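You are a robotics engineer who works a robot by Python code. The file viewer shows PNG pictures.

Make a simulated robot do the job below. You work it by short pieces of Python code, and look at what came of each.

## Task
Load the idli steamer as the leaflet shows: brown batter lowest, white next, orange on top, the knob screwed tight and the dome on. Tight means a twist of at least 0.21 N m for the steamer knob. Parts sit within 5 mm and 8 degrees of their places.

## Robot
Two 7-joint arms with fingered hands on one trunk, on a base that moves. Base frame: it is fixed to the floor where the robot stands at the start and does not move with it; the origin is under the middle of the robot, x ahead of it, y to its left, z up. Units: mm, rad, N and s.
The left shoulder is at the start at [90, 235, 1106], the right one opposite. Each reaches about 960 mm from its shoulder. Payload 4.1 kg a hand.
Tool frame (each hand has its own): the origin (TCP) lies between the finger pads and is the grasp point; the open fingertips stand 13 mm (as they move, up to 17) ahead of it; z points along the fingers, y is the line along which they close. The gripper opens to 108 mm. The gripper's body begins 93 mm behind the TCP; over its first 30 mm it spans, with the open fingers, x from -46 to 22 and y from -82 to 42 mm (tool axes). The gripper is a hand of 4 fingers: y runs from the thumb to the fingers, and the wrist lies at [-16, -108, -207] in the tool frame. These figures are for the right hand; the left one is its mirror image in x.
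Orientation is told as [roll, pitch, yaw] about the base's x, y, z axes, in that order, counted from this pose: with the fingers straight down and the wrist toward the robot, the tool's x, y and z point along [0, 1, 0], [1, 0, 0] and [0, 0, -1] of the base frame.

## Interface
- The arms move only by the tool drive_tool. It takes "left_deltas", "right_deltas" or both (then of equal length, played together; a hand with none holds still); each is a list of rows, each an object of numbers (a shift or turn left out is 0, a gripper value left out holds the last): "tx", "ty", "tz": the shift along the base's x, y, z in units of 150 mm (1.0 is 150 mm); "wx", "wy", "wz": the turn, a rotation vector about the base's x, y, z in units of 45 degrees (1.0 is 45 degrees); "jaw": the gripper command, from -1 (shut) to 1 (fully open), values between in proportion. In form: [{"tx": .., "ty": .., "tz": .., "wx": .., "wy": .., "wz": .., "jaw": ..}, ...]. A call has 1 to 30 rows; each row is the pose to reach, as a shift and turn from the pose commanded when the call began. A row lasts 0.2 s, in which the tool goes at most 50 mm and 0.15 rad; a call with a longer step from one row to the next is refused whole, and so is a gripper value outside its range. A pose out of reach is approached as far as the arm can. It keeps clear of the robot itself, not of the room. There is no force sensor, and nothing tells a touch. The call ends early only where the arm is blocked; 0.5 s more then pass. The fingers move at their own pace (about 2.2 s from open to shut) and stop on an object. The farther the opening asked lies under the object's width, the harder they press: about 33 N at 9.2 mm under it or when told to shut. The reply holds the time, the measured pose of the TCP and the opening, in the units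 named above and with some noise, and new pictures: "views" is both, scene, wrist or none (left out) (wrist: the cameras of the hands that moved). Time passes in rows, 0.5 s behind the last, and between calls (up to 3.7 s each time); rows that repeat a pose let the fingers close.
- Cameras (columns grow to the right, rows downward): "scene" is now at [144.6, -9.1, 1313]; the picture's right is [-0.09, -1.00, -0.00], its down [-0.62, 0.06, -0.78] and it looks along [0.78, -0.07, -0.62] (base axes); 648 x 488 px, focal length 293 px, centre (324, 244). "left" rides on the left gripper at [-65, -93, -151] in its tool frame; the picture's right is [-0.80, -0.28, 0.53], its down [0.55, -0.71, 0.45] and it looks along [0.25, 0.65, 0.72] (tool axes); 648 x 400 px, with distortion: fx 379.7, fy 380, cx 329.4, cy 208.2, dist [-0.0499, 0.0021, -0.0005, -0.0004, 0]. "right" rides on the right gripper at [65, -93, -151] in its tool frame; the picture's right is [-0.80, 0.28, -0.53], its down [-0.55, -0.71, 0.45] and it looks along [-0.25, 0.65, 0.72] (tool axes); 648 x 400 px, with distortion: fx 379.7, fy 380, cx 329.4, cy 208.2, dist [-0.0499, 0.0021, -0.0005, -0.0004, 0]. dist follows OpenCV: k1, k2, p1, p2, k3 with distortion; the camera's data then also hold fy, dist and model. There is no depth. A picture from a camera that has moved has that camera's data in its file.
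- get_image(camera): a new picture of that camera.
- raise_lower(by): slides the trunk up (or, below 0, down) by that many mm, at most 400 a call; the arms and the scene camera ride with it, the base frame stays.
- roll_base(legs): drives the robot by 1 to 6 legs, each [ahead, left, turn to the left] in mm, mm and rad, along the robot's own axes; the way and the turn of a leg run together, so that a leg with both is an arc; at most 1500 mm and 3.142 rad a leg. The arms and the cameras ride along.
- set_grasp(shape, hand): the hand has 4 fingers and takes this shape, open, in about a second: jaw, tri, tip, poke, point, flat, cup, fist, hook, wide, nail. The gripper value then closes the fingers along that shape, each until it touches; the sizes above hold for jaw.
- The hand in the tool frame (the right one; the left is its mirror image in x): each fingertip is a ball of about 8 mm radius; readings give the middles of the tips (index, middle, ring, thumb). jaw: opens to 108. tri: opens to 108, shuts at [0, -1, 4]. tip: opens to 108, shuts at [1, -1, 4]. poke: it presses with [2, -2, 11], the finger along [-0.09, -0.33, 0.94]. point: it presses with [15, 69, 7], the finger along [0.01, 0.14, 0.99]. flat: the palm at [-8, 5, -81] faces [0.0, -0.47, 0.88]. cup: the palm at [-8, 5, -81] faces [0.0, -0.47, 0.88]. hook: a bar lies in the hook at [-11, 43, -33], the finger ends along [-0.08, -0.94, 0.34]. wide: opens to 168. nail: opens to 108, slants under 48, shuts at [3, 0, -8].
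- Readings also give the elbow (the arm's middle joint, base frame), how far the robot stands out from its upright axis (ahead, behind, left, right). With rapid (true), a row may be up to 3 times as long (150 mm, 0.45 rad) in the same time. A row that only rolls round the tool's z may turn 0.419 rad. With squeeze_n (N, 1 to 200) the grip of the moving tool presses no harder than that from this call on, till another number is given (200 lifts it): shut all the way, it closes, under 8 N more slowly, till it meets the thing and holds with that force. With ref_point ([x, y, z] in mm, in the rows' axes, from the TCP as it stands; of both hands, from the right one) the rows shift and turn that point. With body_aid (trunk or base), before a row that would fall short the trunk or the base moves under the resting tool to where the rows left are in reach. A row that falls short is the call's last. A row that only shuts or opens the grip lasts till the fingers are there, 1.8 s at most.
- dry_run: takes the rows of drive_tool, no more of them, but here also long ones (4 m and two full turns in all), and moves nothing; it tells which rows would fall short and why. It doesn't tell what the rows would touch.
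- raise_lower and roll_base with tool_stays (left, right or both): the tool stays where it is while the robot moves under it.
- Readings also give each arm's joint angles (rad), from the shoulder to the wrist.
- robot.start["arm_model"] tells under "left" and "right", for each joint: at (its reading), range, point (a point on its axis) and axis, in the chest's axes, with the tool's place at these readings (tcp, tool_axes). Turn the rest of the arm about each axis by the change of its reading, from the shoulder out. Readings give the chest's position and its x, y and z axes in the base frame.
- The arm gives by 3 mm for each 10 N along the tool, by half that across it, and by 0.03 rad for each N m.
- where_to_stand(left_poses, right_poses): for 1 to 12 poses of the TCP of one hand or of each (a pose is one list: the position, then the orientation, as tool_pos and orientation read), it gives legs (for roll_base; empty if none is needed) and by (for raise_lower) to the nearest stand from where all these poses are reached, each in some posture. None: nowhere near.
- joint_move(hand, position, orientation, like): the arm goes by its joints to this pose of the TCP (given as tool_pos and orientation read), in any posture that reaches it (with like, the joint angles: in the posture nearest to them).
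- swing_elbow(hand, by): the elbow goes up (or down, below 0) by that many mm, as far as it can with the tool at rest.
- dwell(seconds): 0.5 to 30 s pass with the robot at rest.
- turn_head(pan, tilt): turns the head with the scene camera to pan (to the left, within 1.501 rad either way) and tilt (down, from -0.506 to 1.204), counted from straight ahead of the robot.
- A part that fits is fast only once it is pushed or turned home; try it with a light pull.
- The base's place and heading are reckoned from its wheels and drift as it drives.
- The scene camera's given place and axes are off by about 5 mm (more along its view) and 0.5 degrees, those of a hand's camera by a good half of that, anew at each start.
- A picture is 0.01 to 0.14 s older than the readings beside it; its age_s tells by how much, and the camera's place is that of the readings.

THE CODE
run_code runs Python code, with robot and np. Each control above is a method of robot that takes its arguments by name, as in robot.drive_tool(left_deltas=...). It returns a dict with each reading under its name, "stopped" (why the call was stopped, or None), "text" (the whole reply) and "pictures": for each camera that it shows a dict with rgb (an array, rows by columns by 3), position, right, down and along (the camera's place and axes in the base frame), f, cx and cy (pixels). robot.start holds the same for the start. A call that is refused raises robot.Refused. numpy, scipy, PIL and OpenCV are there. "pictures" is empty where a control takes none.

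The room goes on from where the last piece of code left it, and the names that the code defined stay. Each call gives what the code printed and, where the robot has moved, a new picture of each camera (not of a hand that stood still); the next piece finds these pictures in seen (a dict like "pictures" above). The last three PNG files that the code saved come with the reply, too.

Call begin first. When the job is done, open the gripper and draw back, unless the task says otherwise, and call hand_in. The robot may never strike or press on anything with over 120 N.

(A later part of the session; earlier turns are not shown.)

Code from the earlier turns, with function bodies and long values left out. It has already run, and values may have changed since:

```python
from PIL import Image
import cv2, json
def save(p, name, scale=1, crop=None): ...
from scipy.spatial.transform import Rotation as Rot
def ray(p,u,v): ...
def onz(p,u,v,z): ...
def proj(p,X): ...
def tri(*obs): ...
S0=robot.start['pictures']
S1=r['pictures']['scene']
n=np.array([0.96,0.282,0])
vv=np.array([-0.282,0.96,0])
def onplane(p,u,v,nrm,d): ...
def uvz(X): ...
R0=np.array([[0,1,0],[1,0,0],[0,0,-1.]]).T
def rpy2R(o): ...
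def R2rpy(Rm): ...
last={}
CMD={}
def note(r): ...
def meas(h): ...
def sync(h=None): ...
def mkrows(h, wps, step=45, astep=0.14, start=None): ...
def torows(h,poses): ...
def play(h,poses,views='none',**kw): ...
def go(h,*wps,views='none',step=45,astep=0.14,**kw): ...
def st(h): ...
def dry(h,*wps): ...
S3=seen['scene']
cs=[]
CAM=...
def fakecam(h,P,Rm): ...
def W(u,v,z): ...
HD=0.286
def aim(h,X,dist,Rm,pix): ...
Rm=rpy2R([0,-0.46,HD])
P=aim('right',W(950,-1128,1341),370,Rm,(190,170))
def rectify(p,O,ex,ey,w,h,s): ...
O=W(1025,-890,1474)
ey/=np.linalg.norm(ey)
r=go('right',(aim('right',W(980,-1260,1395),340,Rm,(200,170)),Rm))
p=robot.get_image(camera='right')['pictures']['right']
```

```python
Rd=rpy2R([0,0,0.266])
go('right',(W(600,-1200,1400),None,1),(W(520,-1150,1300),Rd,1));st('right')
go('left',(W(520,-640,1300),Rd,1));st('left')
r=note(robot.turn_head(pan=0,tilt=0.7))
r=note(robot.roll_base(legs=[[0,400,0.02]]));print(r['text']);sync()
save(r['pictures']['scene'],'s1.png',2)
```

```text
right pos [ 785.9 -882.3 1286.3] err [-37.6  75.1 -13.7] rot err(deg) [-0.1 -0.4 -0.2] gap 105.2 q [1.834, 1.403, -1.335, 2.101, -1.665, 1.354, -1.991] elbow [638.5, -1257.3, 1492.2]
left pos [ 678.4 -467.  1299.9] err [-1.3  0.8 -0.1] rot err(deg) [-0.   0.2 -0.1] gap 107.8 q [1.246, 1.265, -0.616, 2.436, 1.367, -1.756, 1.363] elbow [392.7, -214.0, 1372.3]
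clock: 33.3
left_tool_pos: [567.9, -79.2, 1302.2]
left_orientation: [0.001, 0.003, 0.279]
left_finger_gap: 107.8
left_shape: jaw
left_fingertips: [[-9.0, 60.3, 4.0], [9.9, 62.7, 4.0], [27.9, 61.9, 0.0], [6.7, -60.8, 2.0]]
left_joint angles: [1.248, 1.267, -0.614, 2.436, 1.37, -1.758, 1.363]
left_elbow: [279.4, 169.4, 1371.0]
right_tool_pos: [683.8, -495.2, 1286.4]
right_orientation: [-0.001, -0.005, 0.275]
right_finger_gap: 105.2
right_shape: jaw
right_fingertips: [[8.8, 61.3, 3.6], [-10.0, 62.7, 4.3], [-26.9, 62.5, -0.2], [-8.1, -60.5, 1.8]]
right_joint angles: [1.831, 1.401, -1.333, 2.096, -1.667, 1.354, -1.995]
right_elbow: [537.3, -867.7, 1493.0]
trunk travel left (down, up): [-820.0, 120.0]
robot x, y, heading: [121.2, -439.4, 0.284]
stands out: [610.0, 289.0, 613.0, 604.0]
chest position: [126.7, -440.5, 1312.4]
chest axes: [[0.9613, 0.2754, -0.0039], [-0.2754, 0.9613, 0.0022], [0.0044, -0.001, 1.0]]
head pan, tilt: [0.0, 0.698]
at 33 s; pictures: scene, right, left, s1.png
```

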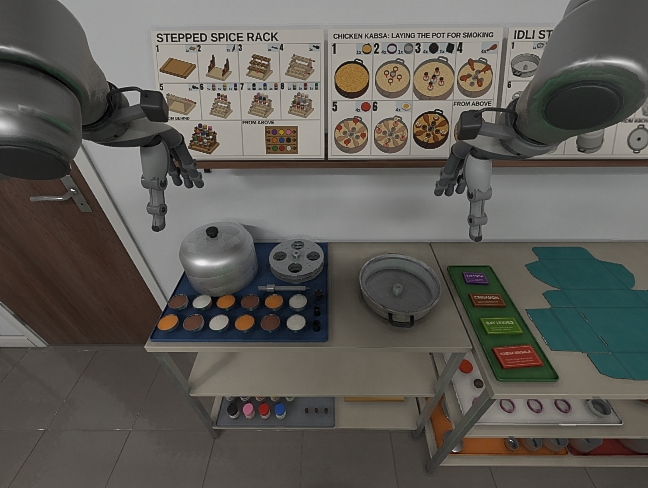

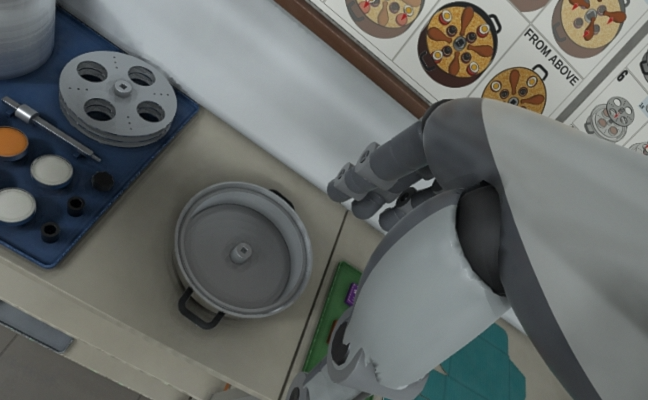

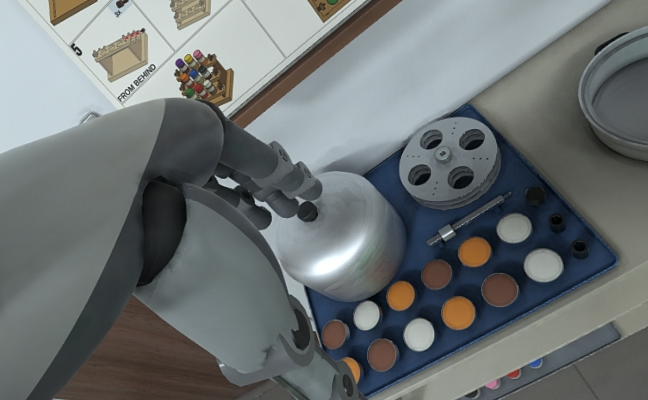

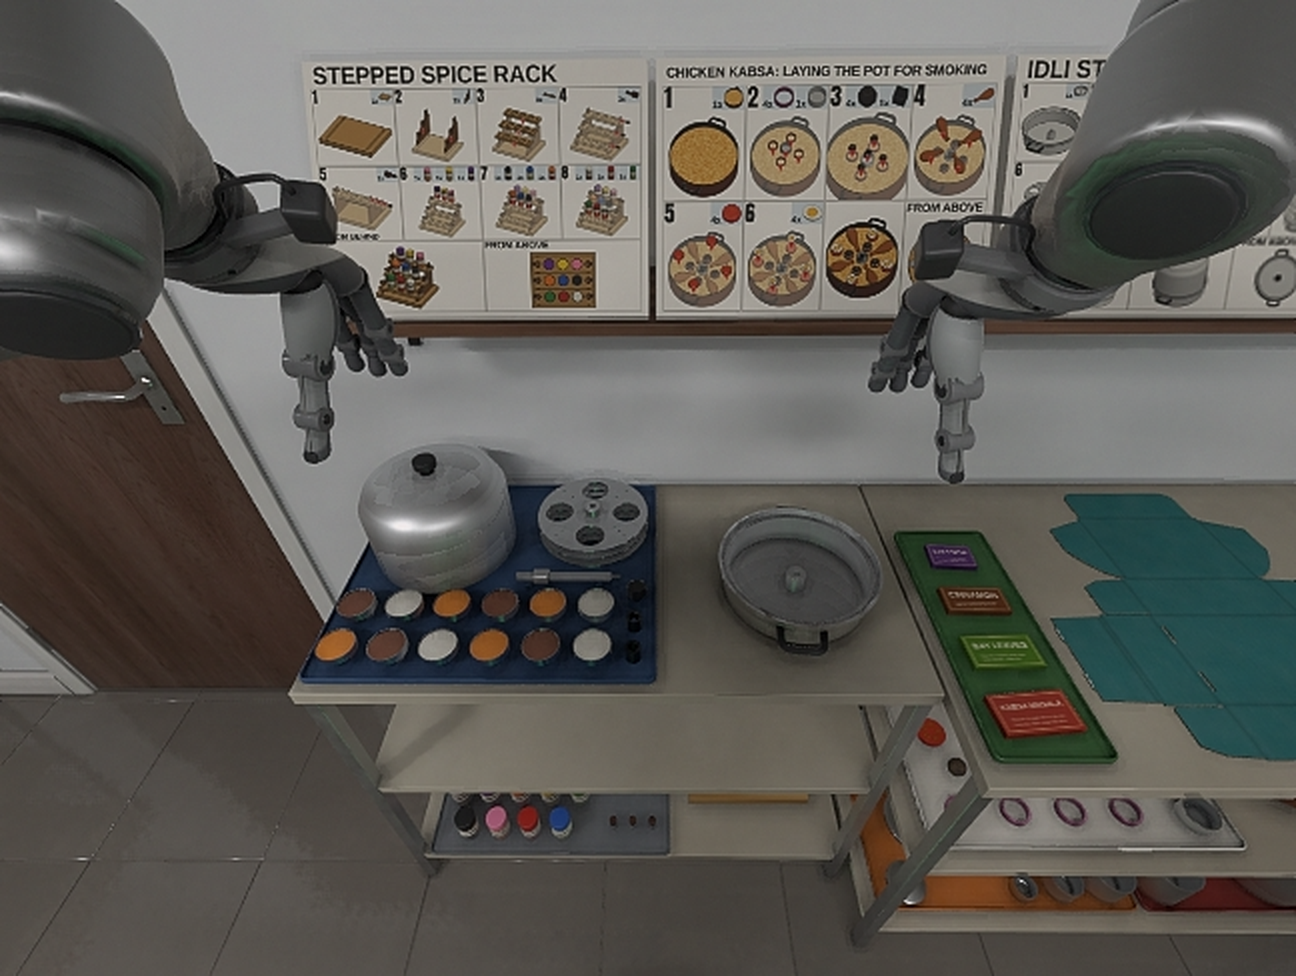

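```python
def play(h,poses,views='none',**kw):
    for i in range(0,len(poses),30):
        ch=poses[i:i+30]
        r=robot.drive_tool(**{h+'_deltas':torows(h,ch)},views=views if i+30>=len(poses) else 'none',**kw);note(r)
        CMD[h]=(ch[-1][0],ch[-1][1])
        extra=[l for l in r['text'].split('\n') if not l.startswith(('clock','left_','right_','trunk travel','robot x','stands out','chest ','head pan'))]
        err=np.linalg.norm(meas(h)[0]-CMD[h][0])
        if r['stopped'] or extra or err>12:
            print('NOTE',r['stopped'],extra,'err',err)
            if r['stopped'] or err>12 or any('short' in l for l in extra):
                sync(h);raise RuntimeError('move ended early')
    return r
r=note(robot.roll_base(legs=[[80,0,0]]));sync()
r=note(robot.raise_lower(by=-120));sync()
for s in ['tri','tip','nail','jaw']:
    r=note(robot.set_grasp(shape=s,hand='right'));print(s,r['right_finger_gap'],r['right_fingertips'])
    if s=='jaw':break
    for j in (0.4,-0.2,-0.6,-1):
        r=go('right',(None,None,j));print('  ',j,r['right_finger_gap'],r['right_fingertips'])
for i in range(3):
    r=robot.get_image(camera='right');p=r['pictures']['right'];print(p['position'].tolist(),p['along'].tolist(),r.get('right_tool_pos'),r.get('right_orientation'))
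print(last['text'])
```

```text
tri 105.1 [[10.2, 61.1, 3.3], [-10.0, 62.7, 4.3], [-27.1, -7.5, -53.3], [-8.1, -60.5, 1.8]]
NOTE None ["right joints allow a turn about the tool's z of: [5.585, -0.698]"] err 2.032240143290122
   0.4 76.3 [[10.2, 45.5, 4.3], [-9.7, 45.4, 4.2], [-26.8, -7.9, -60.2], [-5.0, -44.4, 2.4]]
NOTE None ["right joints allow a turn about the tool's z of: [5.585, -0.698]"] err 2.032240143290122
   -0.2 43.8 [[9.3, 28.4, 4.8], [-10.0, 30.6, 3.6], [-26.9, -8.0, -58.4], [-2.8, -30.2, 3.4]]
NOTE None ["right joints allow a turn about the tool's z of: [5.585, -0.698]"] err 2.0976176963402056
   -0.6 22.4 [[8.8, 18.5, 4.7], [-10.5, 17.7, 3.8], [-28.0, -8.2, -59.7], [-1.2, -17.5, 3.2]]
NOTE None ["right joints allow a turn about the tool's z of: [5.585, -0.698]"] err 2.0976176963402056
   -1 0.1 [[10.4, 6.5, 5.4], [-11.0, -5.5, -1.4], [-26.7, -8.0, -61.9], [3.6, -0.6, 1.2]]
tip 99.8 [[0.3, 58.6, 3.3], [-10.3, -6.0, -49.4], [-27.3, -7.7, -60.3], [-6.2, -52.7, 3.6]]
NOTE None ["right joints allow a turn about the tool's z of: [5.585, -0.698]"] err 2.0976176963402056
   0.4 75.5 [[0.7, 45.2, 4.4], [-9.9, -3.6, -50.9], [-27.3, -7.7, -60.3], [-5.2, -45.8, 3.4]]
NOTE None ["right joints allow a turn about the tool's z of: [5.585, -0.698]"] err 2.0976176963402056
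   -0.2 42.2 [[0.5, 29.2, 4.3], [-9.0, -3.8, -51.2], [-27.3, -7.7, -60.3], [-1.8, -29.8, 2.6]]
NOTE None ["right joints allow a turn about the tool's z of: [5.585, -0.698]"] err 2.0976176963402056
   -0.6 21.4 [[0.9, 14.3, 3.5], [-9.0, -3.8, -51.2], [-26.8, -8.4, -60.7], [-0.4, -15.9, 1.8]]
NOTE None ["right joints allow a turn about the tool's z of: [5.585, -0.698]"] err 2.0976176963402056
   -1 0.2 [[2.3, 3.8, 4.4], [-9.1, -4.2, -52.7], [-27.2, -8.4, -61.7], [1.5, -6.5, 2.7]]
nail 103.7 [[0.2, 59.1, 4.9], [-9.3, -3.9, -51.3], [-26.6, -8.3, -59.6], [-7.4, -57.1, 2.7]]
NOTE None ["right joints allow a turn about the tool's z of: [5.585, -0.698]"] err 2.0976176963402056
   0.4 76.1 [[0.5, 45.3, 4.2], [-10.8, -4.4, -50.5], [-26.6, -7.6, -59.4], [-5.1, -44.9, 3.1]]
NOTE None ["right joints allow a turn about the tool's z of: [5.585, -0.698]"] err 2.0976176963402056
   -0.2 38.6 [[0.5, 23.8, -9.0], [-10.1, -3.6, -52.7], [-27.1, -7.8, -62.2], [-0.9, -28.4, -9.0]]
NOTE None ["right joints allow a turn about the tool's z of: [5.585, -0.698]"] err 2.0976176963402056
   -0.6 21.0 [[2.1, 19.2, -6.9], [-10.1, -4.2, -51.1], [-26.9, -7.9, -59.6], [0.2, -18.7, -7.9]]
NOTE None ["right joints allow a turn about the tool's z of: [5.585, -0.698]"] err 2.0976176963402056
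   -1 0.1 [[4.6, 5.8, -8.2], [-8.7, -3.1, -54.8], [-26.5, -8.1, -61.2], [3.2, -3.7, -9.1]]
jaw 101.2 [[7.6, 55.8, 4.4], [-10.1, 52.8, 5.2], [-28.3, 56.9, 1.7], [-7.4, -58.4, 2.7]]
[648.8, -431.8, 1317.0] [0.6962, -0.0634, -0.7151] None None
[648.8, -431.8, 1317.0] [0.6962, -0.0634, -0.7151] None None
[648.8, -431.8, 1317.0] [0.6962, -0.0634, -0.7151] None None
clock: 57.9
left_tool_pos: [644.0, -54.8, 1181.5]
left_orientation: [0.0, 0.003, 0.279]
left_finger_gap: 107.8
left_shape: jaw
left_fingertips: [[-9.0, 60.3, 4.0], [9.9, 62.7, 4.0], [27.9, 61.9, 0.0], [6.7, -60.8, 2.0]]
left_joint angles: [1.246, 1.265, -0.614, 2.435, 1.368, -1.759, 1.361]
left_elbow: [357.5, 187.5, 1251.4]
right_tool_pos: [758.3, -470.5, 1165.7]
right_orientation: [-0.003, -0.006, 0.274]
right_finger_gap: 101.2
right_shape: jaw
right_fingertips: [[7.6, 55.8, 4.4], [-10.1, 52.8, 5.2], [-28.3, 56.9, 1.7], [-7.4, -58.4, 2.7]]
right_joint angles: [1.836, 1.401, -1.34, 2.096, -1.667, 1.351, -1.995]
right_elbow: [613.2, -845.5, 1373.5]
trunk travel left (down, up): [-700.0, 240.0]
robot x, y, heading: [199.1, -417.0, 0.278]
stands out: [610.0, 289.0, 616.0, 601.0]
chest position: [201.9, -416.6, 1194.0]
chest axes: [[0.9614, 0.275, -0.0036], [-0.275, 0.9614, 0.0], [0.0034, 0.001, 1.0]]
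head pan, tilt: [0.0, 0.698]
at 58 s; pictures: scene, right, left
```

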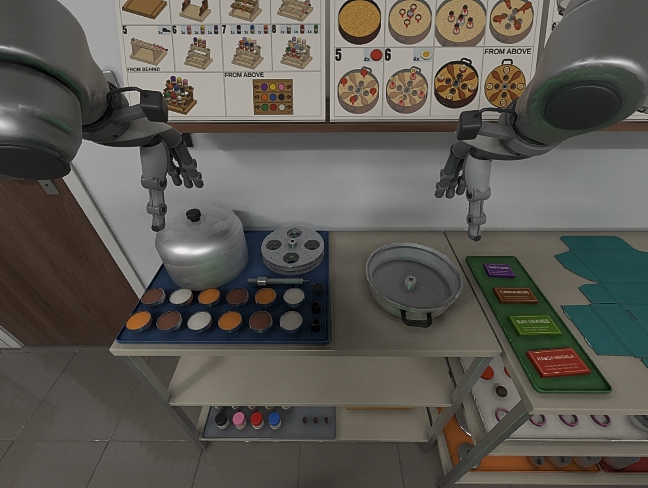

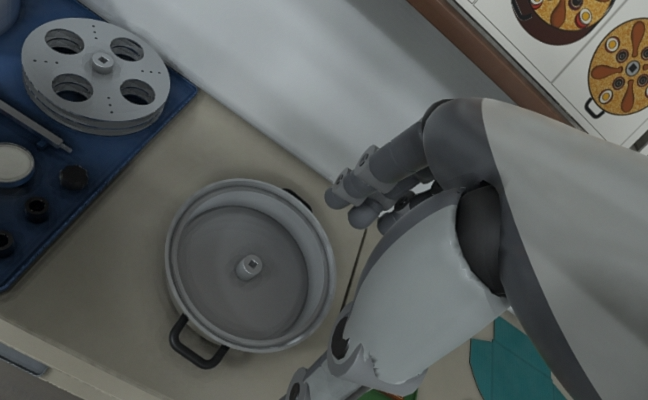

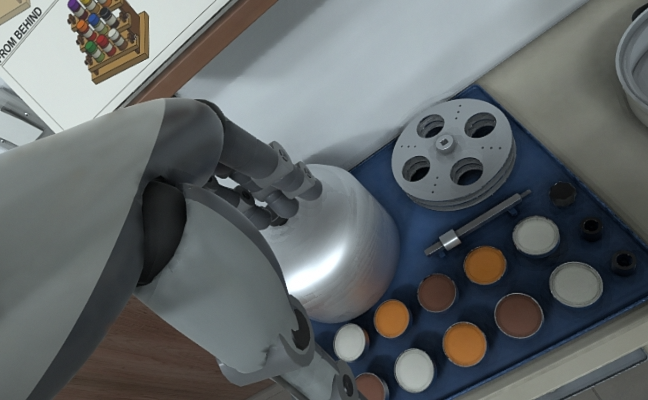

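```python
HD=0.286
n=np.array([np.cos(HD),np.sin(HD),0]);vv=np.array([-np.sin(HD),np.cos(HD),0]);ez=np.array([0,0,1.])
RW=np.array([n,vv,ez]).T
def uvz(X): return np.array(X)@RW
def W(u,v=None,z=None): return RW@np.array(u if v is None else [u,v,z],float)
def play(h,poses,views='none',**kw):
    for i in range(0,len(poses),30):
        ch=poses[i:i+30]
        r=robot.drive_tool(**{h+'_deltas':torows(h,ch)},views=views if i+30>=len(poses) else 'none',**kw);note(r)
        CMD[h]=(ch[-1][0],ch[-1][1])
        extra=[l for l in r['text'].split('\n') if not l.startswith(('clock','left_','right_','trunk travel','robot x','stands out','chest ','head pan','right joints allow','left joints allow'))]
        err=np.linalg.norm(meas(h)[0]-CMD[h][0])
        if r['stopped'] or extra or err>12:
            print('NOTE',r['stopped'],extra,'err',err)
            if r['stopped'] or err>12 or any('short' in l for l in extra):
                sync(h);raise RuntimeError('move ended early')
    return r
sc,L,R=seen['scene'],seen['left'],seen['right']
def T(*o):
    X,e=tri(*o);print(uvz(X),e);return X
T((L,444,142),(R,102,60));T((sc,292,241),(L,444,142),(R,102,60))
T((L,563,190),(R,73,176))
T((L,592,226),(R,36,208))
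T((L,528,192),(R,71,150))
T((sc,411,278),(R,252,263))
T((sc,193,212),(S0['scene'],0,0)) if 0 else None
for nm,uv,z in [('dome knob',(193,212),1010),('cup',(139,319),812),('cup',(291,320),812),('cup',(153,296),812),('cup',(294,295),812),('table fl',(111,348),780),('table fr',(500,350),780),('back',(445,232),780)]:
    print(nm,uvz(onz(sc,*uv,z)))
print(uvz([199.1,-417,0]),uvz(meas('left')[0]),uvz(meas('right')[0]))
```

```text
[ 915.5 -354.5  853.1] [2.7, 2.7]
[ 920.5 -356.4  839.8] [12.2, 7.5, 7.1]
[ 751.1 -436.3  826.4] [4.7, 4.7]
[ 693.  -432.2  821.7] [4.2, 4.2]
[ 787.1 -405.4  810.7] [2.2, 2.2]
[ 776.4 -699.   813.2] [4.8, 4.8]
dome knob [ 811.5 -143.4 1010. ]
cup [644.2 -11.3 812. ]
cup [ 638.6 -380.5  812. ]
cup [715.6 -13.9 812. ]
cup [ 716.3 -382.3  812. ]
table fl [586.4  39.9 780. ]
table fr [ 574.7 -870.7  780. ]
back [1022.6 -887.   780. ]
[  73.4 -456.2    0. ] [ 602.4 -234.3 1181.5] [ 594.8 -665.3 1165.7]
at 58 s; pictures: none, as the robot has not moved
```

```python
def Tm(yaw=0,pitch=0,roll=0): return RW@Rot.from_euler('xyz',[roll,pitch,yaw]).as_matrix()@R0
PICS=[]
def snap(h,tag='',keep=True):
    p=dict(robot.get_image(camera=h)['pictures'][h]);p['h']=h;p['tag']=tag
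    if h!='scene': p['tcp']=meas(h);p['cmd']=CMD[h]
    if keep: PICS.append(p);p['i']=len(PICS)-1
    return p
def sheet(ps,name,cols=2,s=1):
    ims=[cv2.resize(p['rgb'] if isinstance(p,dict) else p,None,fx=s,fy=s,interpolation=cv2.INTER_CUBIC) for p in ps]
    H=max(i.shape[0] for i in ims);Wd=max(i.shape[1] for i in ims)
    out=np.zeros((H*int(np.ceil(len(ims)/cols)),Wd*cols,3),np.uint8)
    for k,i in enumerate(ims): out[k//cols*H:k//cols*H+i.shape[0],k%cols*Wd:k%cols*Wd+i.shape[1]]=i
    Image.fromarray(out).save(name)
go('left',(W(560,-100,1180),Tm(0)))
views=[(W(740,-330,810),400,Tm(0),(170,190)),(W(720,-330,810),330,Tm(0.5,0.0),(180,200)),(W(740,-340,810),340,Tm(-0.4,0.2),(180,200)),(W(760,-330,810),330,Tm(0.2,0.3,0.2),(200,120))]
for X,d,Rm,px in views:
    P=aim('right',X,d,Rm,px);print(uvz(P),uvz(P+Rm@[-16,-108,-207]));dry('right',(P,Rm))
```

```text
[ 627.  -437.3  999.2] [ 519.  -453.3 1206.2]
every row is in reach
right fingertips at the last pose, as now bent (base frame): [[780.0, -216.0, 994.0], [787.0, -233.0, 994.0], [792.0, -249.0, 998.0], [668.0, -265.0, 996.0]]
[ 696.9 -444.3  941.9] [ 609.8 -510.1 1148.9]
every row is in reach
right fingertips at the last pose, as now bent (base frame): [[830.0, -180.0, 937.0], [844.0, -191.0, 937.0], [856.0, -203.0, 941.0], [755.0, -276.0, 939.0]]
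[ 658.3 -403.1  963.6] [ 592.5 -392.6 1187.9]
every row is in reach
right fingertips at the last pose, as now bent (base frame): [[803.0, -198.0, 946.0], [803.0, -216.0, 946.0], [802.0, -233.0, 950.0], [684.0, -199.0, 973.0]]
[ 688.9 -474.8  912.2] [ 656.9 -539.2 1134.9]
every row is in reach
right fingertips at the last pose, as now bent (base frame): [[840.0, -225.0, 891.0], [849.0, -240.0, 887.0], [858.0, -256.0, 887.0], [745.0, -293.0, 926.0]]
at 60 s; pictures: scene, left
```

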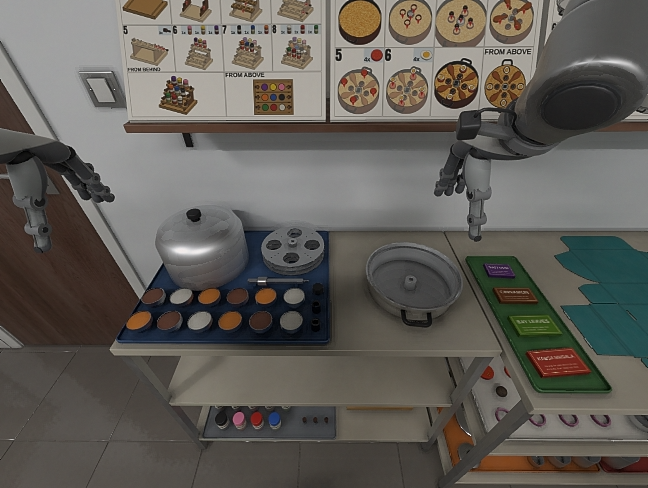

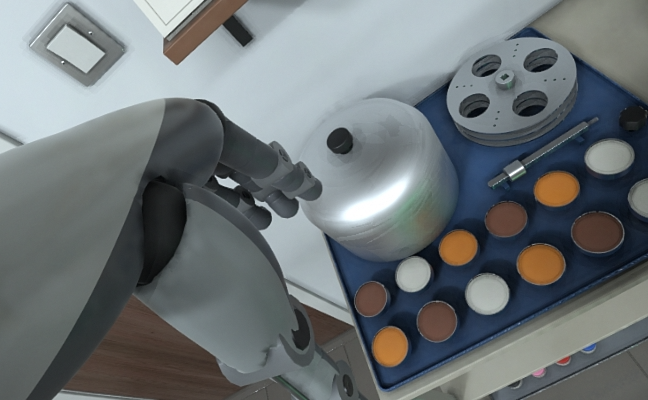

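```python
snap('left','l0')
ps=[]
for X,d,Rm,px in views:
    P=aim('right',X,d,Rm,px);go('right',(P,Rm,1));note(robot.dwell(seconds=0.5));st('right');ps.append(snap('right','tray'))
sheet(ps,'a.png',2,1.5)
```

```text
right pos [ 724.2 -240.5  998.6] err [-0.7  2.1 -0.6] rot err(deg) [-0.1  0.  -0.2] gap 104.7 q [1.726, 0.649, -1.466, 1.883, -2.037, 1.4, -1.468] elbow [721.6, -587.6, 1307.4]
right pos [ 793.1 -227.1  941.2] err [-0.8  2.5 -0.7] rot err(deg) [-0.1  0.4  0.2] gap 104.7 q [1.576, 0.723, -1.518, 1.663, -1.993, 0.901, -2.18] elbow [731.9, -630.9, 1254.0]
right pos [ 744.1 -197.9  961.8] err [-1.2  3.1 -1.8] rot err(deg) [ 0.2 -0.   0.2] gap 104.7 q [1.677, 0.471, -1.473, 1.513, -1.852, 1.484, -1.34] elbow [720.2, -528.8, 1268.3]
right pos [ 795.  -259.8  911.4] err [ 0.1  1.3 -0.8] rot err(deg) [0.  0.2 0.2] gap 104.7 q [1.422, 0.733, -1.412, 1.506, -1.735, 1.044, -2.149] elbow [733.4, -652.8, 1205.2]
at 69 s; pictures: scene, right, a.png
```

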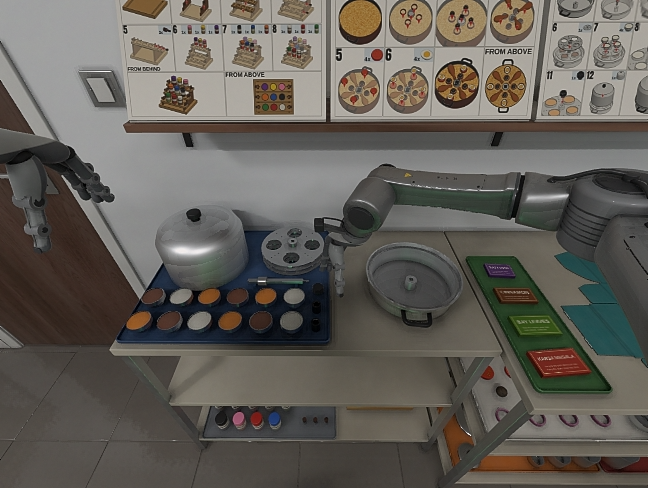

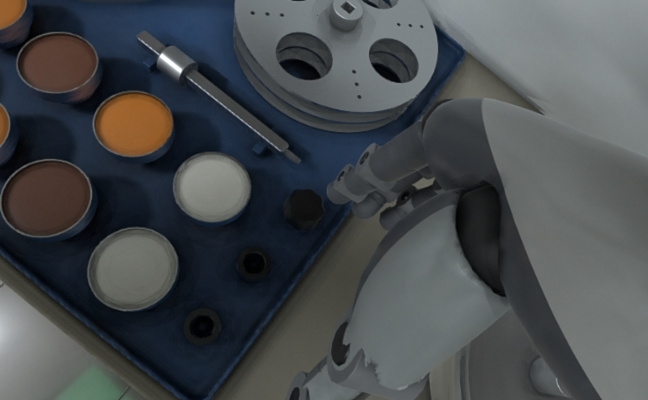

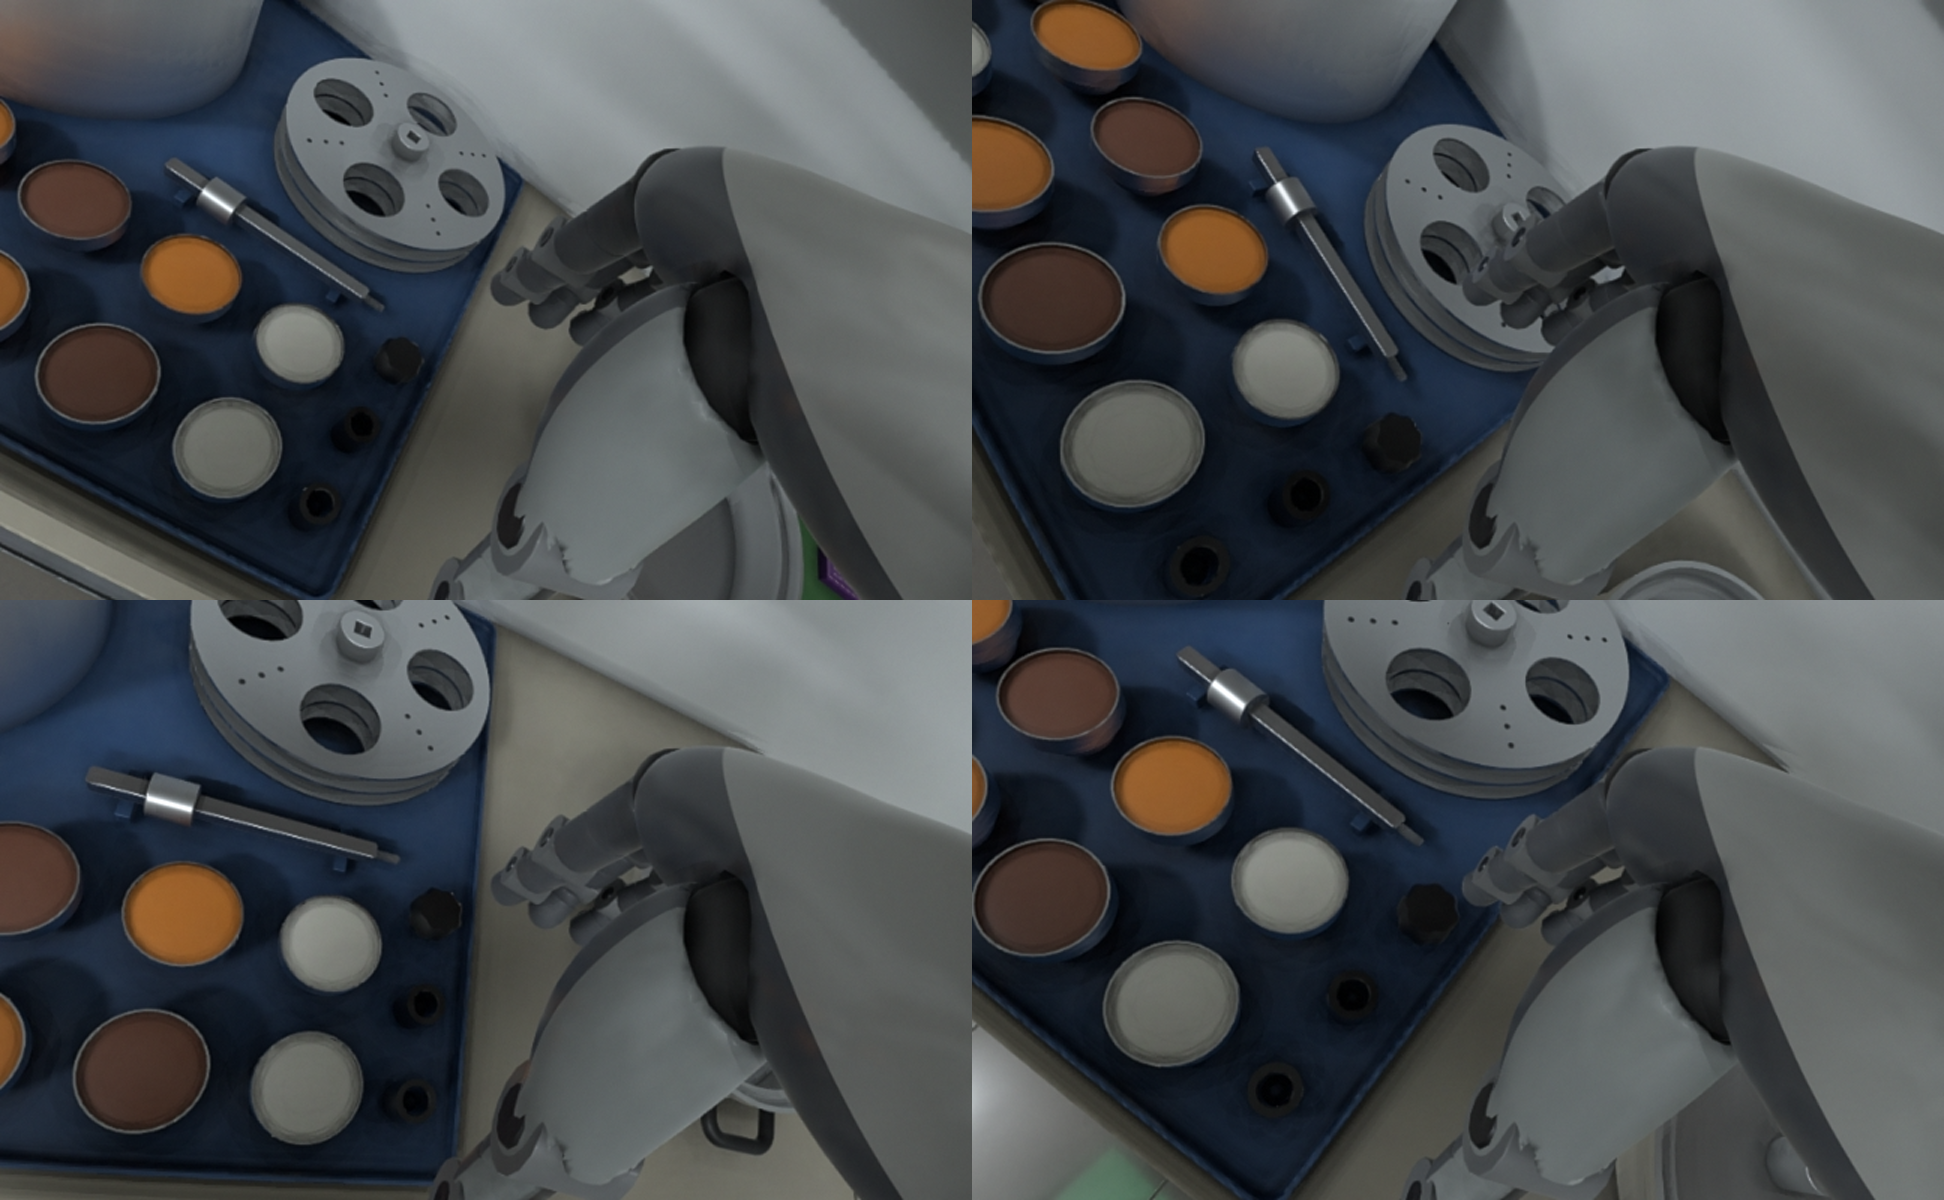

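```python
views=[(W(880,-350,840),300,Tm(0,0),(190,150)),(W(870,-350,840),260,Tm(0.0,-0.5),(190,190)),(W(800,-330,830),340,Tm(0.9,-0.1),(170,190)),(W(800,-330,830),370,Tm(-0.7,-0.2,-0.2),(170,190)),(W(790,-330,830),340,Tm(0.3,-0.2,0.45),(170,150)),(W(700,-230,830),360,Tm(0.0,0.1,-0.2),(170,200))]
for X,d,Rm,px in views:
    P=aim('right',X,d,Rm,px);print(uvz(P),uvz(P+Rm@[-16,-108,-207]),uvz(P+Rm@[0,70,10]),uvz(P+Rm@[0,-70,10]));dry('right',(P,Rm))
```

```text
[ 792.3 -451.3  925.5] [ 684.3 -467.3 1132.5] [ 862.3 -451.3  915.5] [ 722.3 -451.3  915.5]
every row is in reach
right fingertips at the last pose, as now bent (base frame): [[942.0, -183.0, 920.0], [949.0, -200.0, 920.0], [954.0, -216.0, 924.0], [831.0, -232.0, 922.0]]
[ 796.7 -432.6  876.8] [ 602.7 -448.6 1006.7] [ 862.9 -432.6  901.6] [ 740.1 -432.6  834.5]
every row is in reach
right fingertips at the last pose, as now bent (base frame): [[936.0, -165.0, 901.0], [943.0, -182.0, 902.0], [946.0, -199.0, 905.0], [837.0, -210.0, 845.0]]
[ 819.9 -467.4  959.4] [ 752.7 -577.7 1154.6] [ 863.8 -412.1  956.4] [ 777.2 -521.2  942.5]
right hand would fall short: row 1 (row 1: joint 7 at its end (1 is at the shoulder); short by 37.0 mm and 0.227 rad; another posture of the arm reaches the last pose; with body_aid the robot looks for a place from which the rows are in reach)
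right fingertips at the last pose, as now bent (base frame): [[933.0, -157.0, 960.0], [951.0, -161.0, 960.0], [966.0, -168.0, 964.0], [902.0, -274.0, 950.0]]
[ 654.7 -298.5  988.2] [ 558.8 -184.4 1168.7] [ 707.3 -345.4  992.5] [ 602.4 -257.   964.7]
every row is in reach
right fingertips at the last pose, as now bent (base frame): [[770.0, -117.0, 994.0], [764.0, -134.0, 997.0], [756.0, -148.0, 1005.0], [654.0, -83.0, 974.0]]
[ 729.3 -515.8  865.5] [ 625.  -657.4 1019.9] [ 795.3 -490.8  870.6] [ 664.2 -531.4  842.8]
every row is in reach
right fingertips at the last pose, as now bent (base frame): [[889.0, -247.0, 876.0], [901.0, -259.0, 869.0], [911.0, -273.0, 865.0], [799.0, -324.0, 848.0]]
[ 631.8 -294.6 1013.5] [ 544.9 -269.2 1229.3] [ 700.5 -296.6  996.7] [ 561.2 -296.6 1010.7]
every row is in reach
right fingertips at the last pose, as now bent (base frame): [[744.0, -79.0, 1001.0], [751.0, -95.0, 1004.0], [756.0, -110.0, 1011.0], [633.0, -127.0, 1018.0]]
at 69 s; pictures: scene
```

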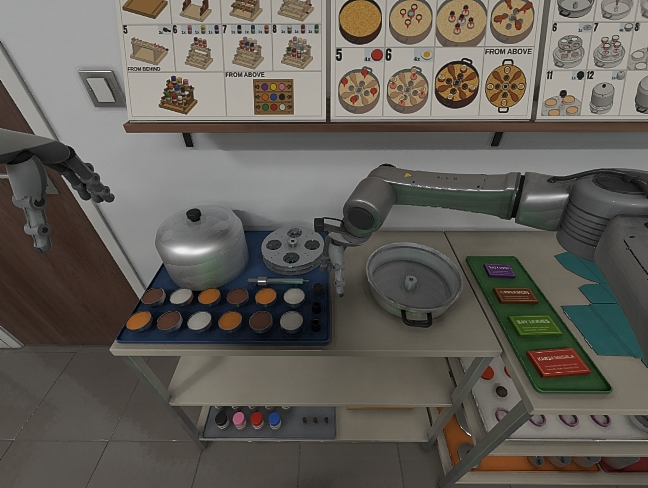

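```python
views=[(W(880,-350,840),300,Tm(0,0),(190,150)),(W(870,-350,840),330,Tm(0.0,-0.45),(190,200)),(W(800,-330,830),340,Tm(0.6,-0.1),(170,190)),(W(790,-330,830),400,Tm(0.2,-0.2,0.4),(170,190)),(W(700,-230,830),360,Tm(0.0,0.1,-0.2),(170,200)),(W(800,-330,830),370,Tm(-0.7,-0.2,-0.2),(170,190))]
ps=[]
for X,d,Rm,px in views:
    P=aim('right',X,d,Rm,px);lo=min((P+Rm@[0,70,10])[2],(P+Rm@[0,-70,10])[2]);print(uvz(P),lo)
    assert lo>870
    go('right',(P,Rm));note(robot.dwell(seconds=0.5));st('right');ps.append(snap('right','tray'))
sheet(ps[:4],'a.png',2,1.5);sheet(ps[4:],'b.png',2,1.5)
```

```text
[ 792.3 -451.3  925.5] 915.4706888716541
right pos [ 887.  -206.   924.6] err [-0.5  3.4 -0.9] rot err(deg) [-0.1 -0.  -0. ] gap 104.7 q [1.566, 0.545, -1.497, 1.314, -2.079, 1.107, -1.878] elbow [731.1, -568.7, 1234.1]
[ 742.4 -432.8  922.7] 883.2954176613341
right pos [ 834.5 -202.9  921.1] err [ 0.2  2.8 -1.6] rot err(deg) [-0.4  0.2  0.1] gap 104.7 q [1.583, 0.506, -1.618, 1.766, -2.688, 1.4, -1.272] elbow [731.7, -556.0, 1233.6]
[ 778.4 -467.1  959.4] 942.4594236678696
right pos [ 879.  -226.5  957.3] err [ 0.5  2.1 -2.1] rot err(deg) [-0.1 -0.2 -0.1] gap 104.7 q [1.726, 0.733, -1.819, 1.438, -1.7, 0.49, -2.482] elbow [724.4, -623.9, 1302.6]
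[ 690.  -526.3  937.4] 914.4865581705191
right pos [ 810.3 -310.4  935.7] err [-0.1 -0.2 -1.7] rot err(deg) [-0.   0.2  0.1] gap 104.7 q [1.417, 1.047, -1.52, 1.944, -2.426, 0.616, -1.536] elbow [703.5, -765.6, 1239.8]
[ 631.8 -294.6 1013.5] 996.7461031127337
right pos [ 689.6 -102.1 1011.6] err [ 0.3  2.3 -1.9] rot err(deg) [-0.2  0.1 -0. ] gap 104.7 q [1.888, 0.206, -1.508, 1.312, -1.803, 1.494, -1.716] elbow [664.9, -419.8, 1316.4]
[ 654.7 -298.5  988.2] 964.6777630034132
right pos [713.6 -98.9 985.7] err [ 1.3  2.8 -2.5] rot err(deg) [ 0.   0.2 -0.1] gap 104.7 q [1.916, -0.084, -1.648, 0.916, -1.806, 1.834, -1.215] elbow [603.4, -335.6, 1279.9]
at 81 s; pictures: scene, right, a.png, b.png
```

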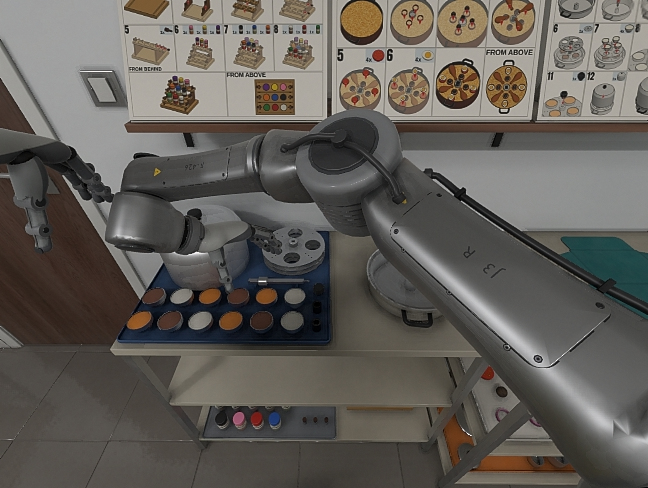

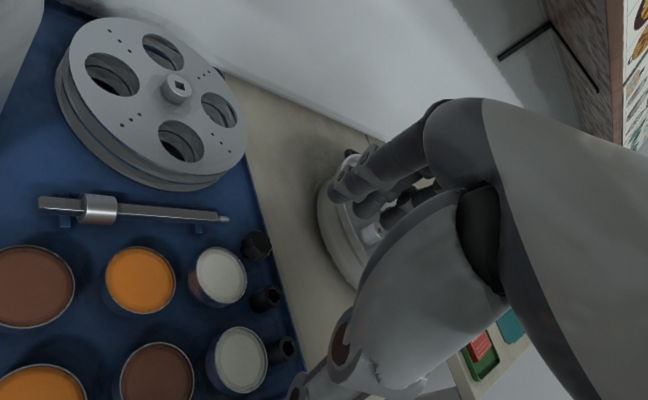

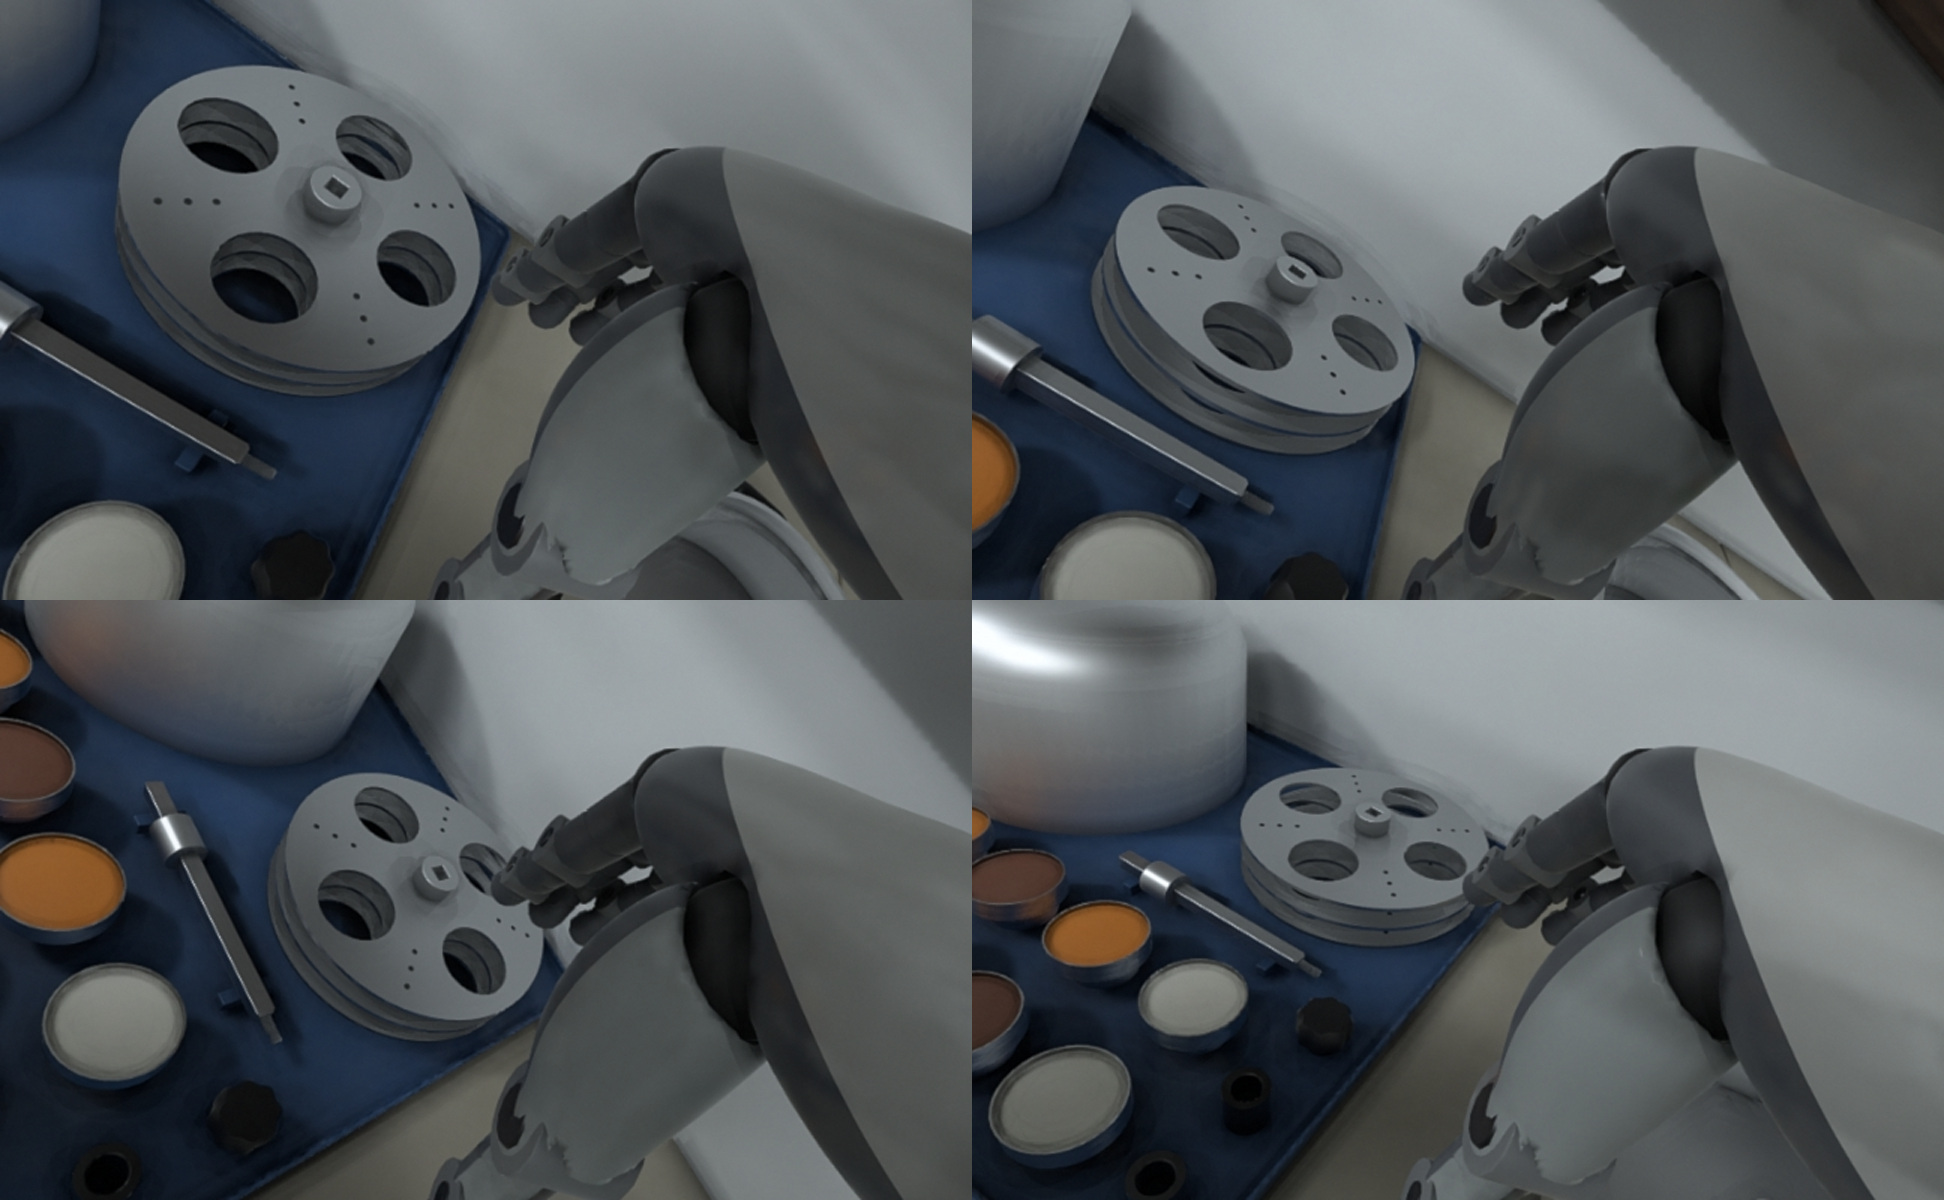

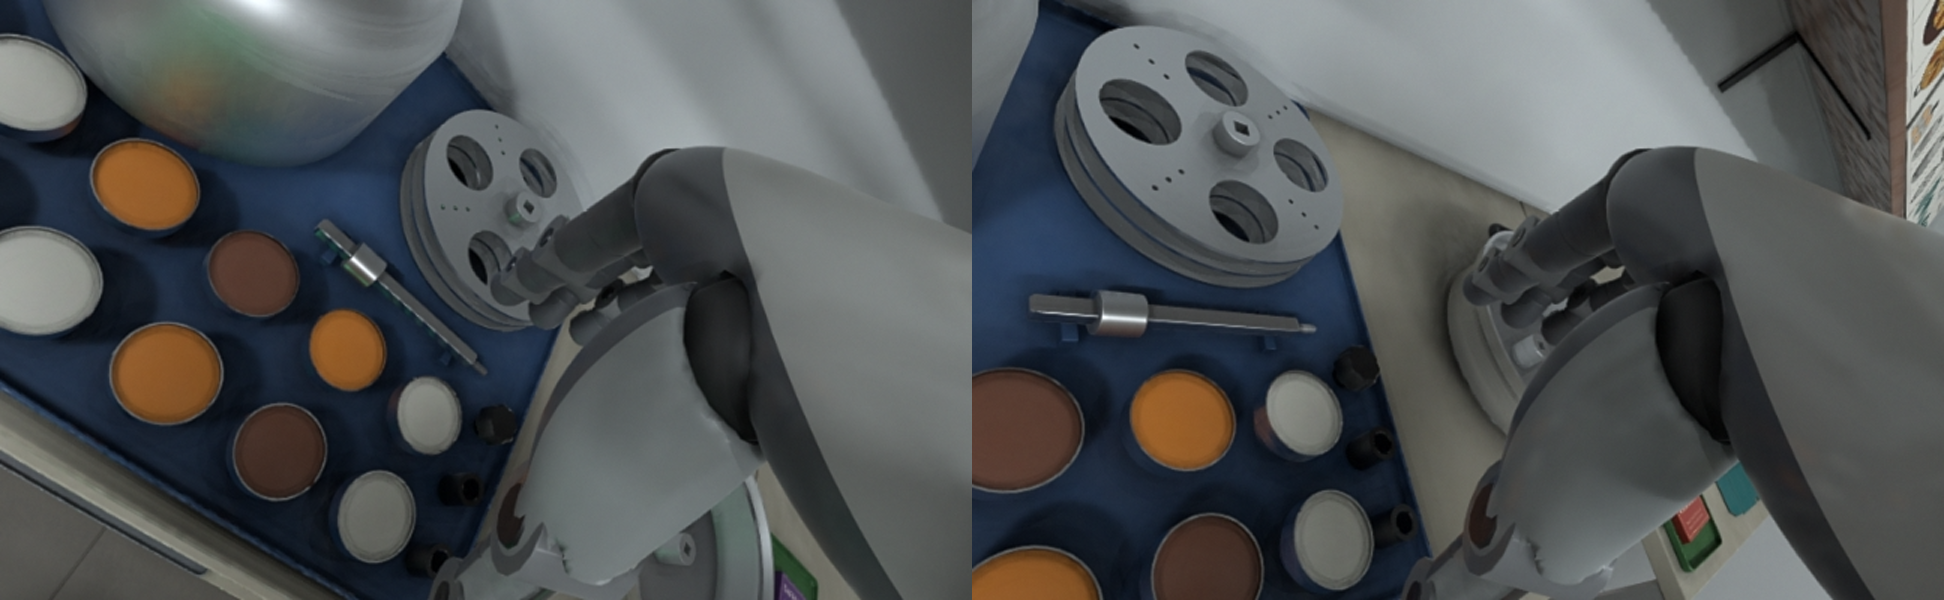

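```python
go('right',(W(660,-480,1010),Tm(-0.2)))
views=[(W(776,-699,815),340,Tm(-0.5,0.1),(190,220)),(W(776,-699,815),300,Tm(0,0.3,0.0),(200,240)),(W(776,-699,815),330,Tm(0.5,0.0),(190,230)),(W(776,-699,815),380,Tm(0.1,-0.3),(190,220))]
ps=[]
for X,d,Rm,px in views:
    P=aim('right',X,d,Rm,px);lo=min((P+Rm@[0,70,10])[2],(P+Rm@[0,-70,10])[2]);print(uvz(P),lo)
    assert lo>885
    go('right',(P,Rm));note(robot.dwell(seconds=0.5));st('right');ps.append(snap('right','pot'))
sheet(ps[:4],'a.png',2,1.5)
```

```text
[ 690.3 -736.6  967.5] 950.5353253743262
right pos [ 870.2 -509.7  966.4] err [ 0.2  2.2 -1.1] rot err(deg) [-0.2  0.2  0.1] gap 104.7 q [1.644, 1.199, -1.698, 1.808, -1.929, 1.196, -1.587] elbow [675.8, -800.3, 1311.2]
[ 767.1 -757.8  938.4] 908.1955487347032
right pos [ 951.  -507.9  937.6] err [ 1.2  2.7 -0.8] rot err(deg) [0.  0.1 0.2] gap 104.7 q [1.496, 1.094, -1.644, 1.3, -1.491, 0.986, -2.625] elbow [696.4, -775.1, 1263.2]
[ 755.4 -789.2  955.6] 945.6467734971252
NOTE None ['right hand out of reach, approached as far as the arm can: row 4 (row 4: joint 7 at its end (1 is at the shoulder); short by 5.0 mm and 0.087 rad)'] err 14.191432598415975
Traceback (most recent call last):
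  File "code17", line 8, in <module>
    go('right',(P,Rm));note(robot.dwell(seconds=0.5));st('right');ps.append(snap('right','pot'))
    ~~^^^^^^^^^^^^^^^^
  File "code5", line 45, in go
    return play(h,mkrows(h,wps,step,astep),views,**kw)
  File "code12", line 17, in play
    sync(h);raise RuntimeError('move ended early')
            ^^^^^^^^^^^^^^^^^^^^^^^^^^^^^^^^^^^^^^
RuntimeError: move ended early
at 89 s; pictures: scene, right
```

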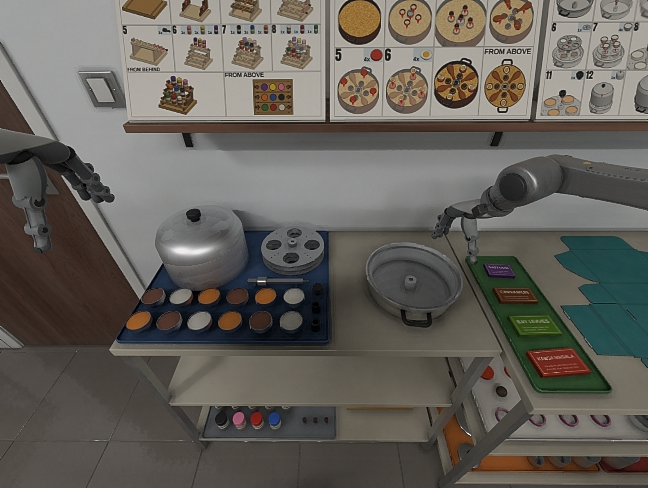

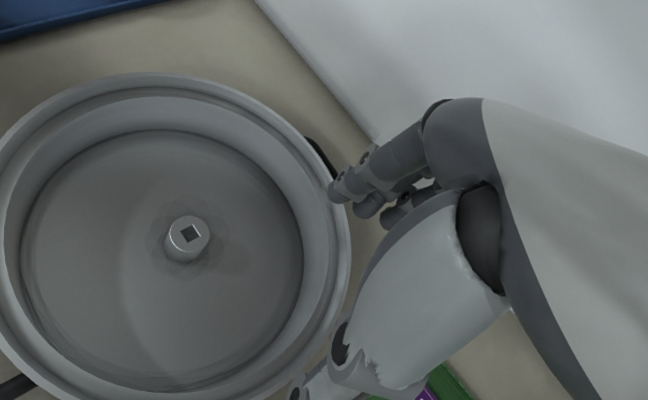

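```python
ps.append(snap('right','pot'))
X,d,Rm,px=views[3];P=aim('right',X,d,Rm,px);print(uvz(P))
go('right',(P,Rm));note(robot.dwell(seconds=0.5));st('right');ps.append(snap('right','pot'))
sheet(ps[:4],'a.png',2,1.5)
go('right',(W(620,-850,1080),Tm(0)));st('right')
AM=robot.start['arm_model']
def chest(): return np.array(last['chest position']),np.array(last['chest axes']).T
def fk(h,q,ch=None,full=False):
    m=AM[h];Rr=np.eye(3);t=np.zeros(3);pts=[];axs=[]
    for i in range(7):
        a=np.array(m['axis'][i]);a=a/np.linalg.norm(a);p=np.array(m['point'][i])
        pts.append(Rr@p+t);axs.append(Rr@a)
        Q=Rot.from_rotvec(a*(q[i]-m['at'][i])).as_matrix()
        t=t+Rr@(p-Q@p);Rr=Rr@Q
    P=Rr@np.array(m['tcp'])+t;Rt=Rr@np.array(m['tool_axes']).T
    c,C=ch or chest()
    if full: return c+C@P,C@Rt,np.array(pts)@C.T+c,np.array(axs)@C.T
    return c+C@P,C@Rt
for h in ['left','right']:
    P,Rm,pts,axs=fk(h,last[h+'_joint angles'],full=True);print(P-meas(h)[0],np.degrees(Rot.from_matrix(Rm@meas(h)[1].T).as_rotvec()),pts[3],last[h+'_elbow']);print(uvz(pts));print((pts[4:]-P)@Rm, np.round(axs[6]@Rm,3).tolist())
```

```text
[ 643.1 -787.8  960.7]
right pos [ 838.7 -572.9  961.6] err [-0.5  1.5  0.9] rot err(deg) [-0.   0.  -0.3] gap 104.7 q [1.192, 1.597, -1.346, 2.199, -2.499, 0.754, -1.831] elbow [569.4, -926.1, 1274.4]
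right pos [ 833.7 -639.4 1080.9] err [-0.9  1.2  0.9] rot err(deg) [ 0.4 -0.1 -0.1] gap 104.7 q [1.433, 1.756, -1.335, 1.965, -1.649, 0.963, -2.508] elbow [524.0, -944.4, 1319.5]
[-3.3  0.4  1.4] [ 0.1 -0.3 -0. ] [ 151.6  196.5 1313.8] [153.5, 197.3, 1314.3]
[[ 142.1 -290.  1192.9]
 [ 158.  -218.4 1198.9]
 [ 162.5 -107.8 1229.3]
 [ 200.9  145.7 1313.8]
 [ 280.5   73.1 1337.3]
 [ 447.4  -82.3 1388.1]
 [ 480.6  -82.4 1344.4]]
[[ 171.8 -275.3 -157. ]
 [  16.3 -108.2 -206.9]
 [  16.3  -75.2 -163. ]] [0.0, -0.602, -0.799]
[-4.8  0.   2.5] [-0.  -0.2 -0. ] [ 519.5 -942.6 1320.1] [524.0, -944.4, 1319.5]
[[  139.6  -621.3  1193.1]
 [  160.7  -689.5  1211.1]
 [  172.8  -799.1  1243.3]
 [  232.5 -1050.9  1320.1]
 [  339.7 -1025.8  1323.7]
 [  505.1  -864.3  1289.5]
 [  538.6  -864.1  1245.8]]
[[-177.8 -273.1 -243.1]
 [ -16.2 -108.2 -206.9]
 [ -16.2  -75.1 -163. ]] [-0.0, 0.602, 0.799]
at 93 s; pictures: scene, right, a.png
```

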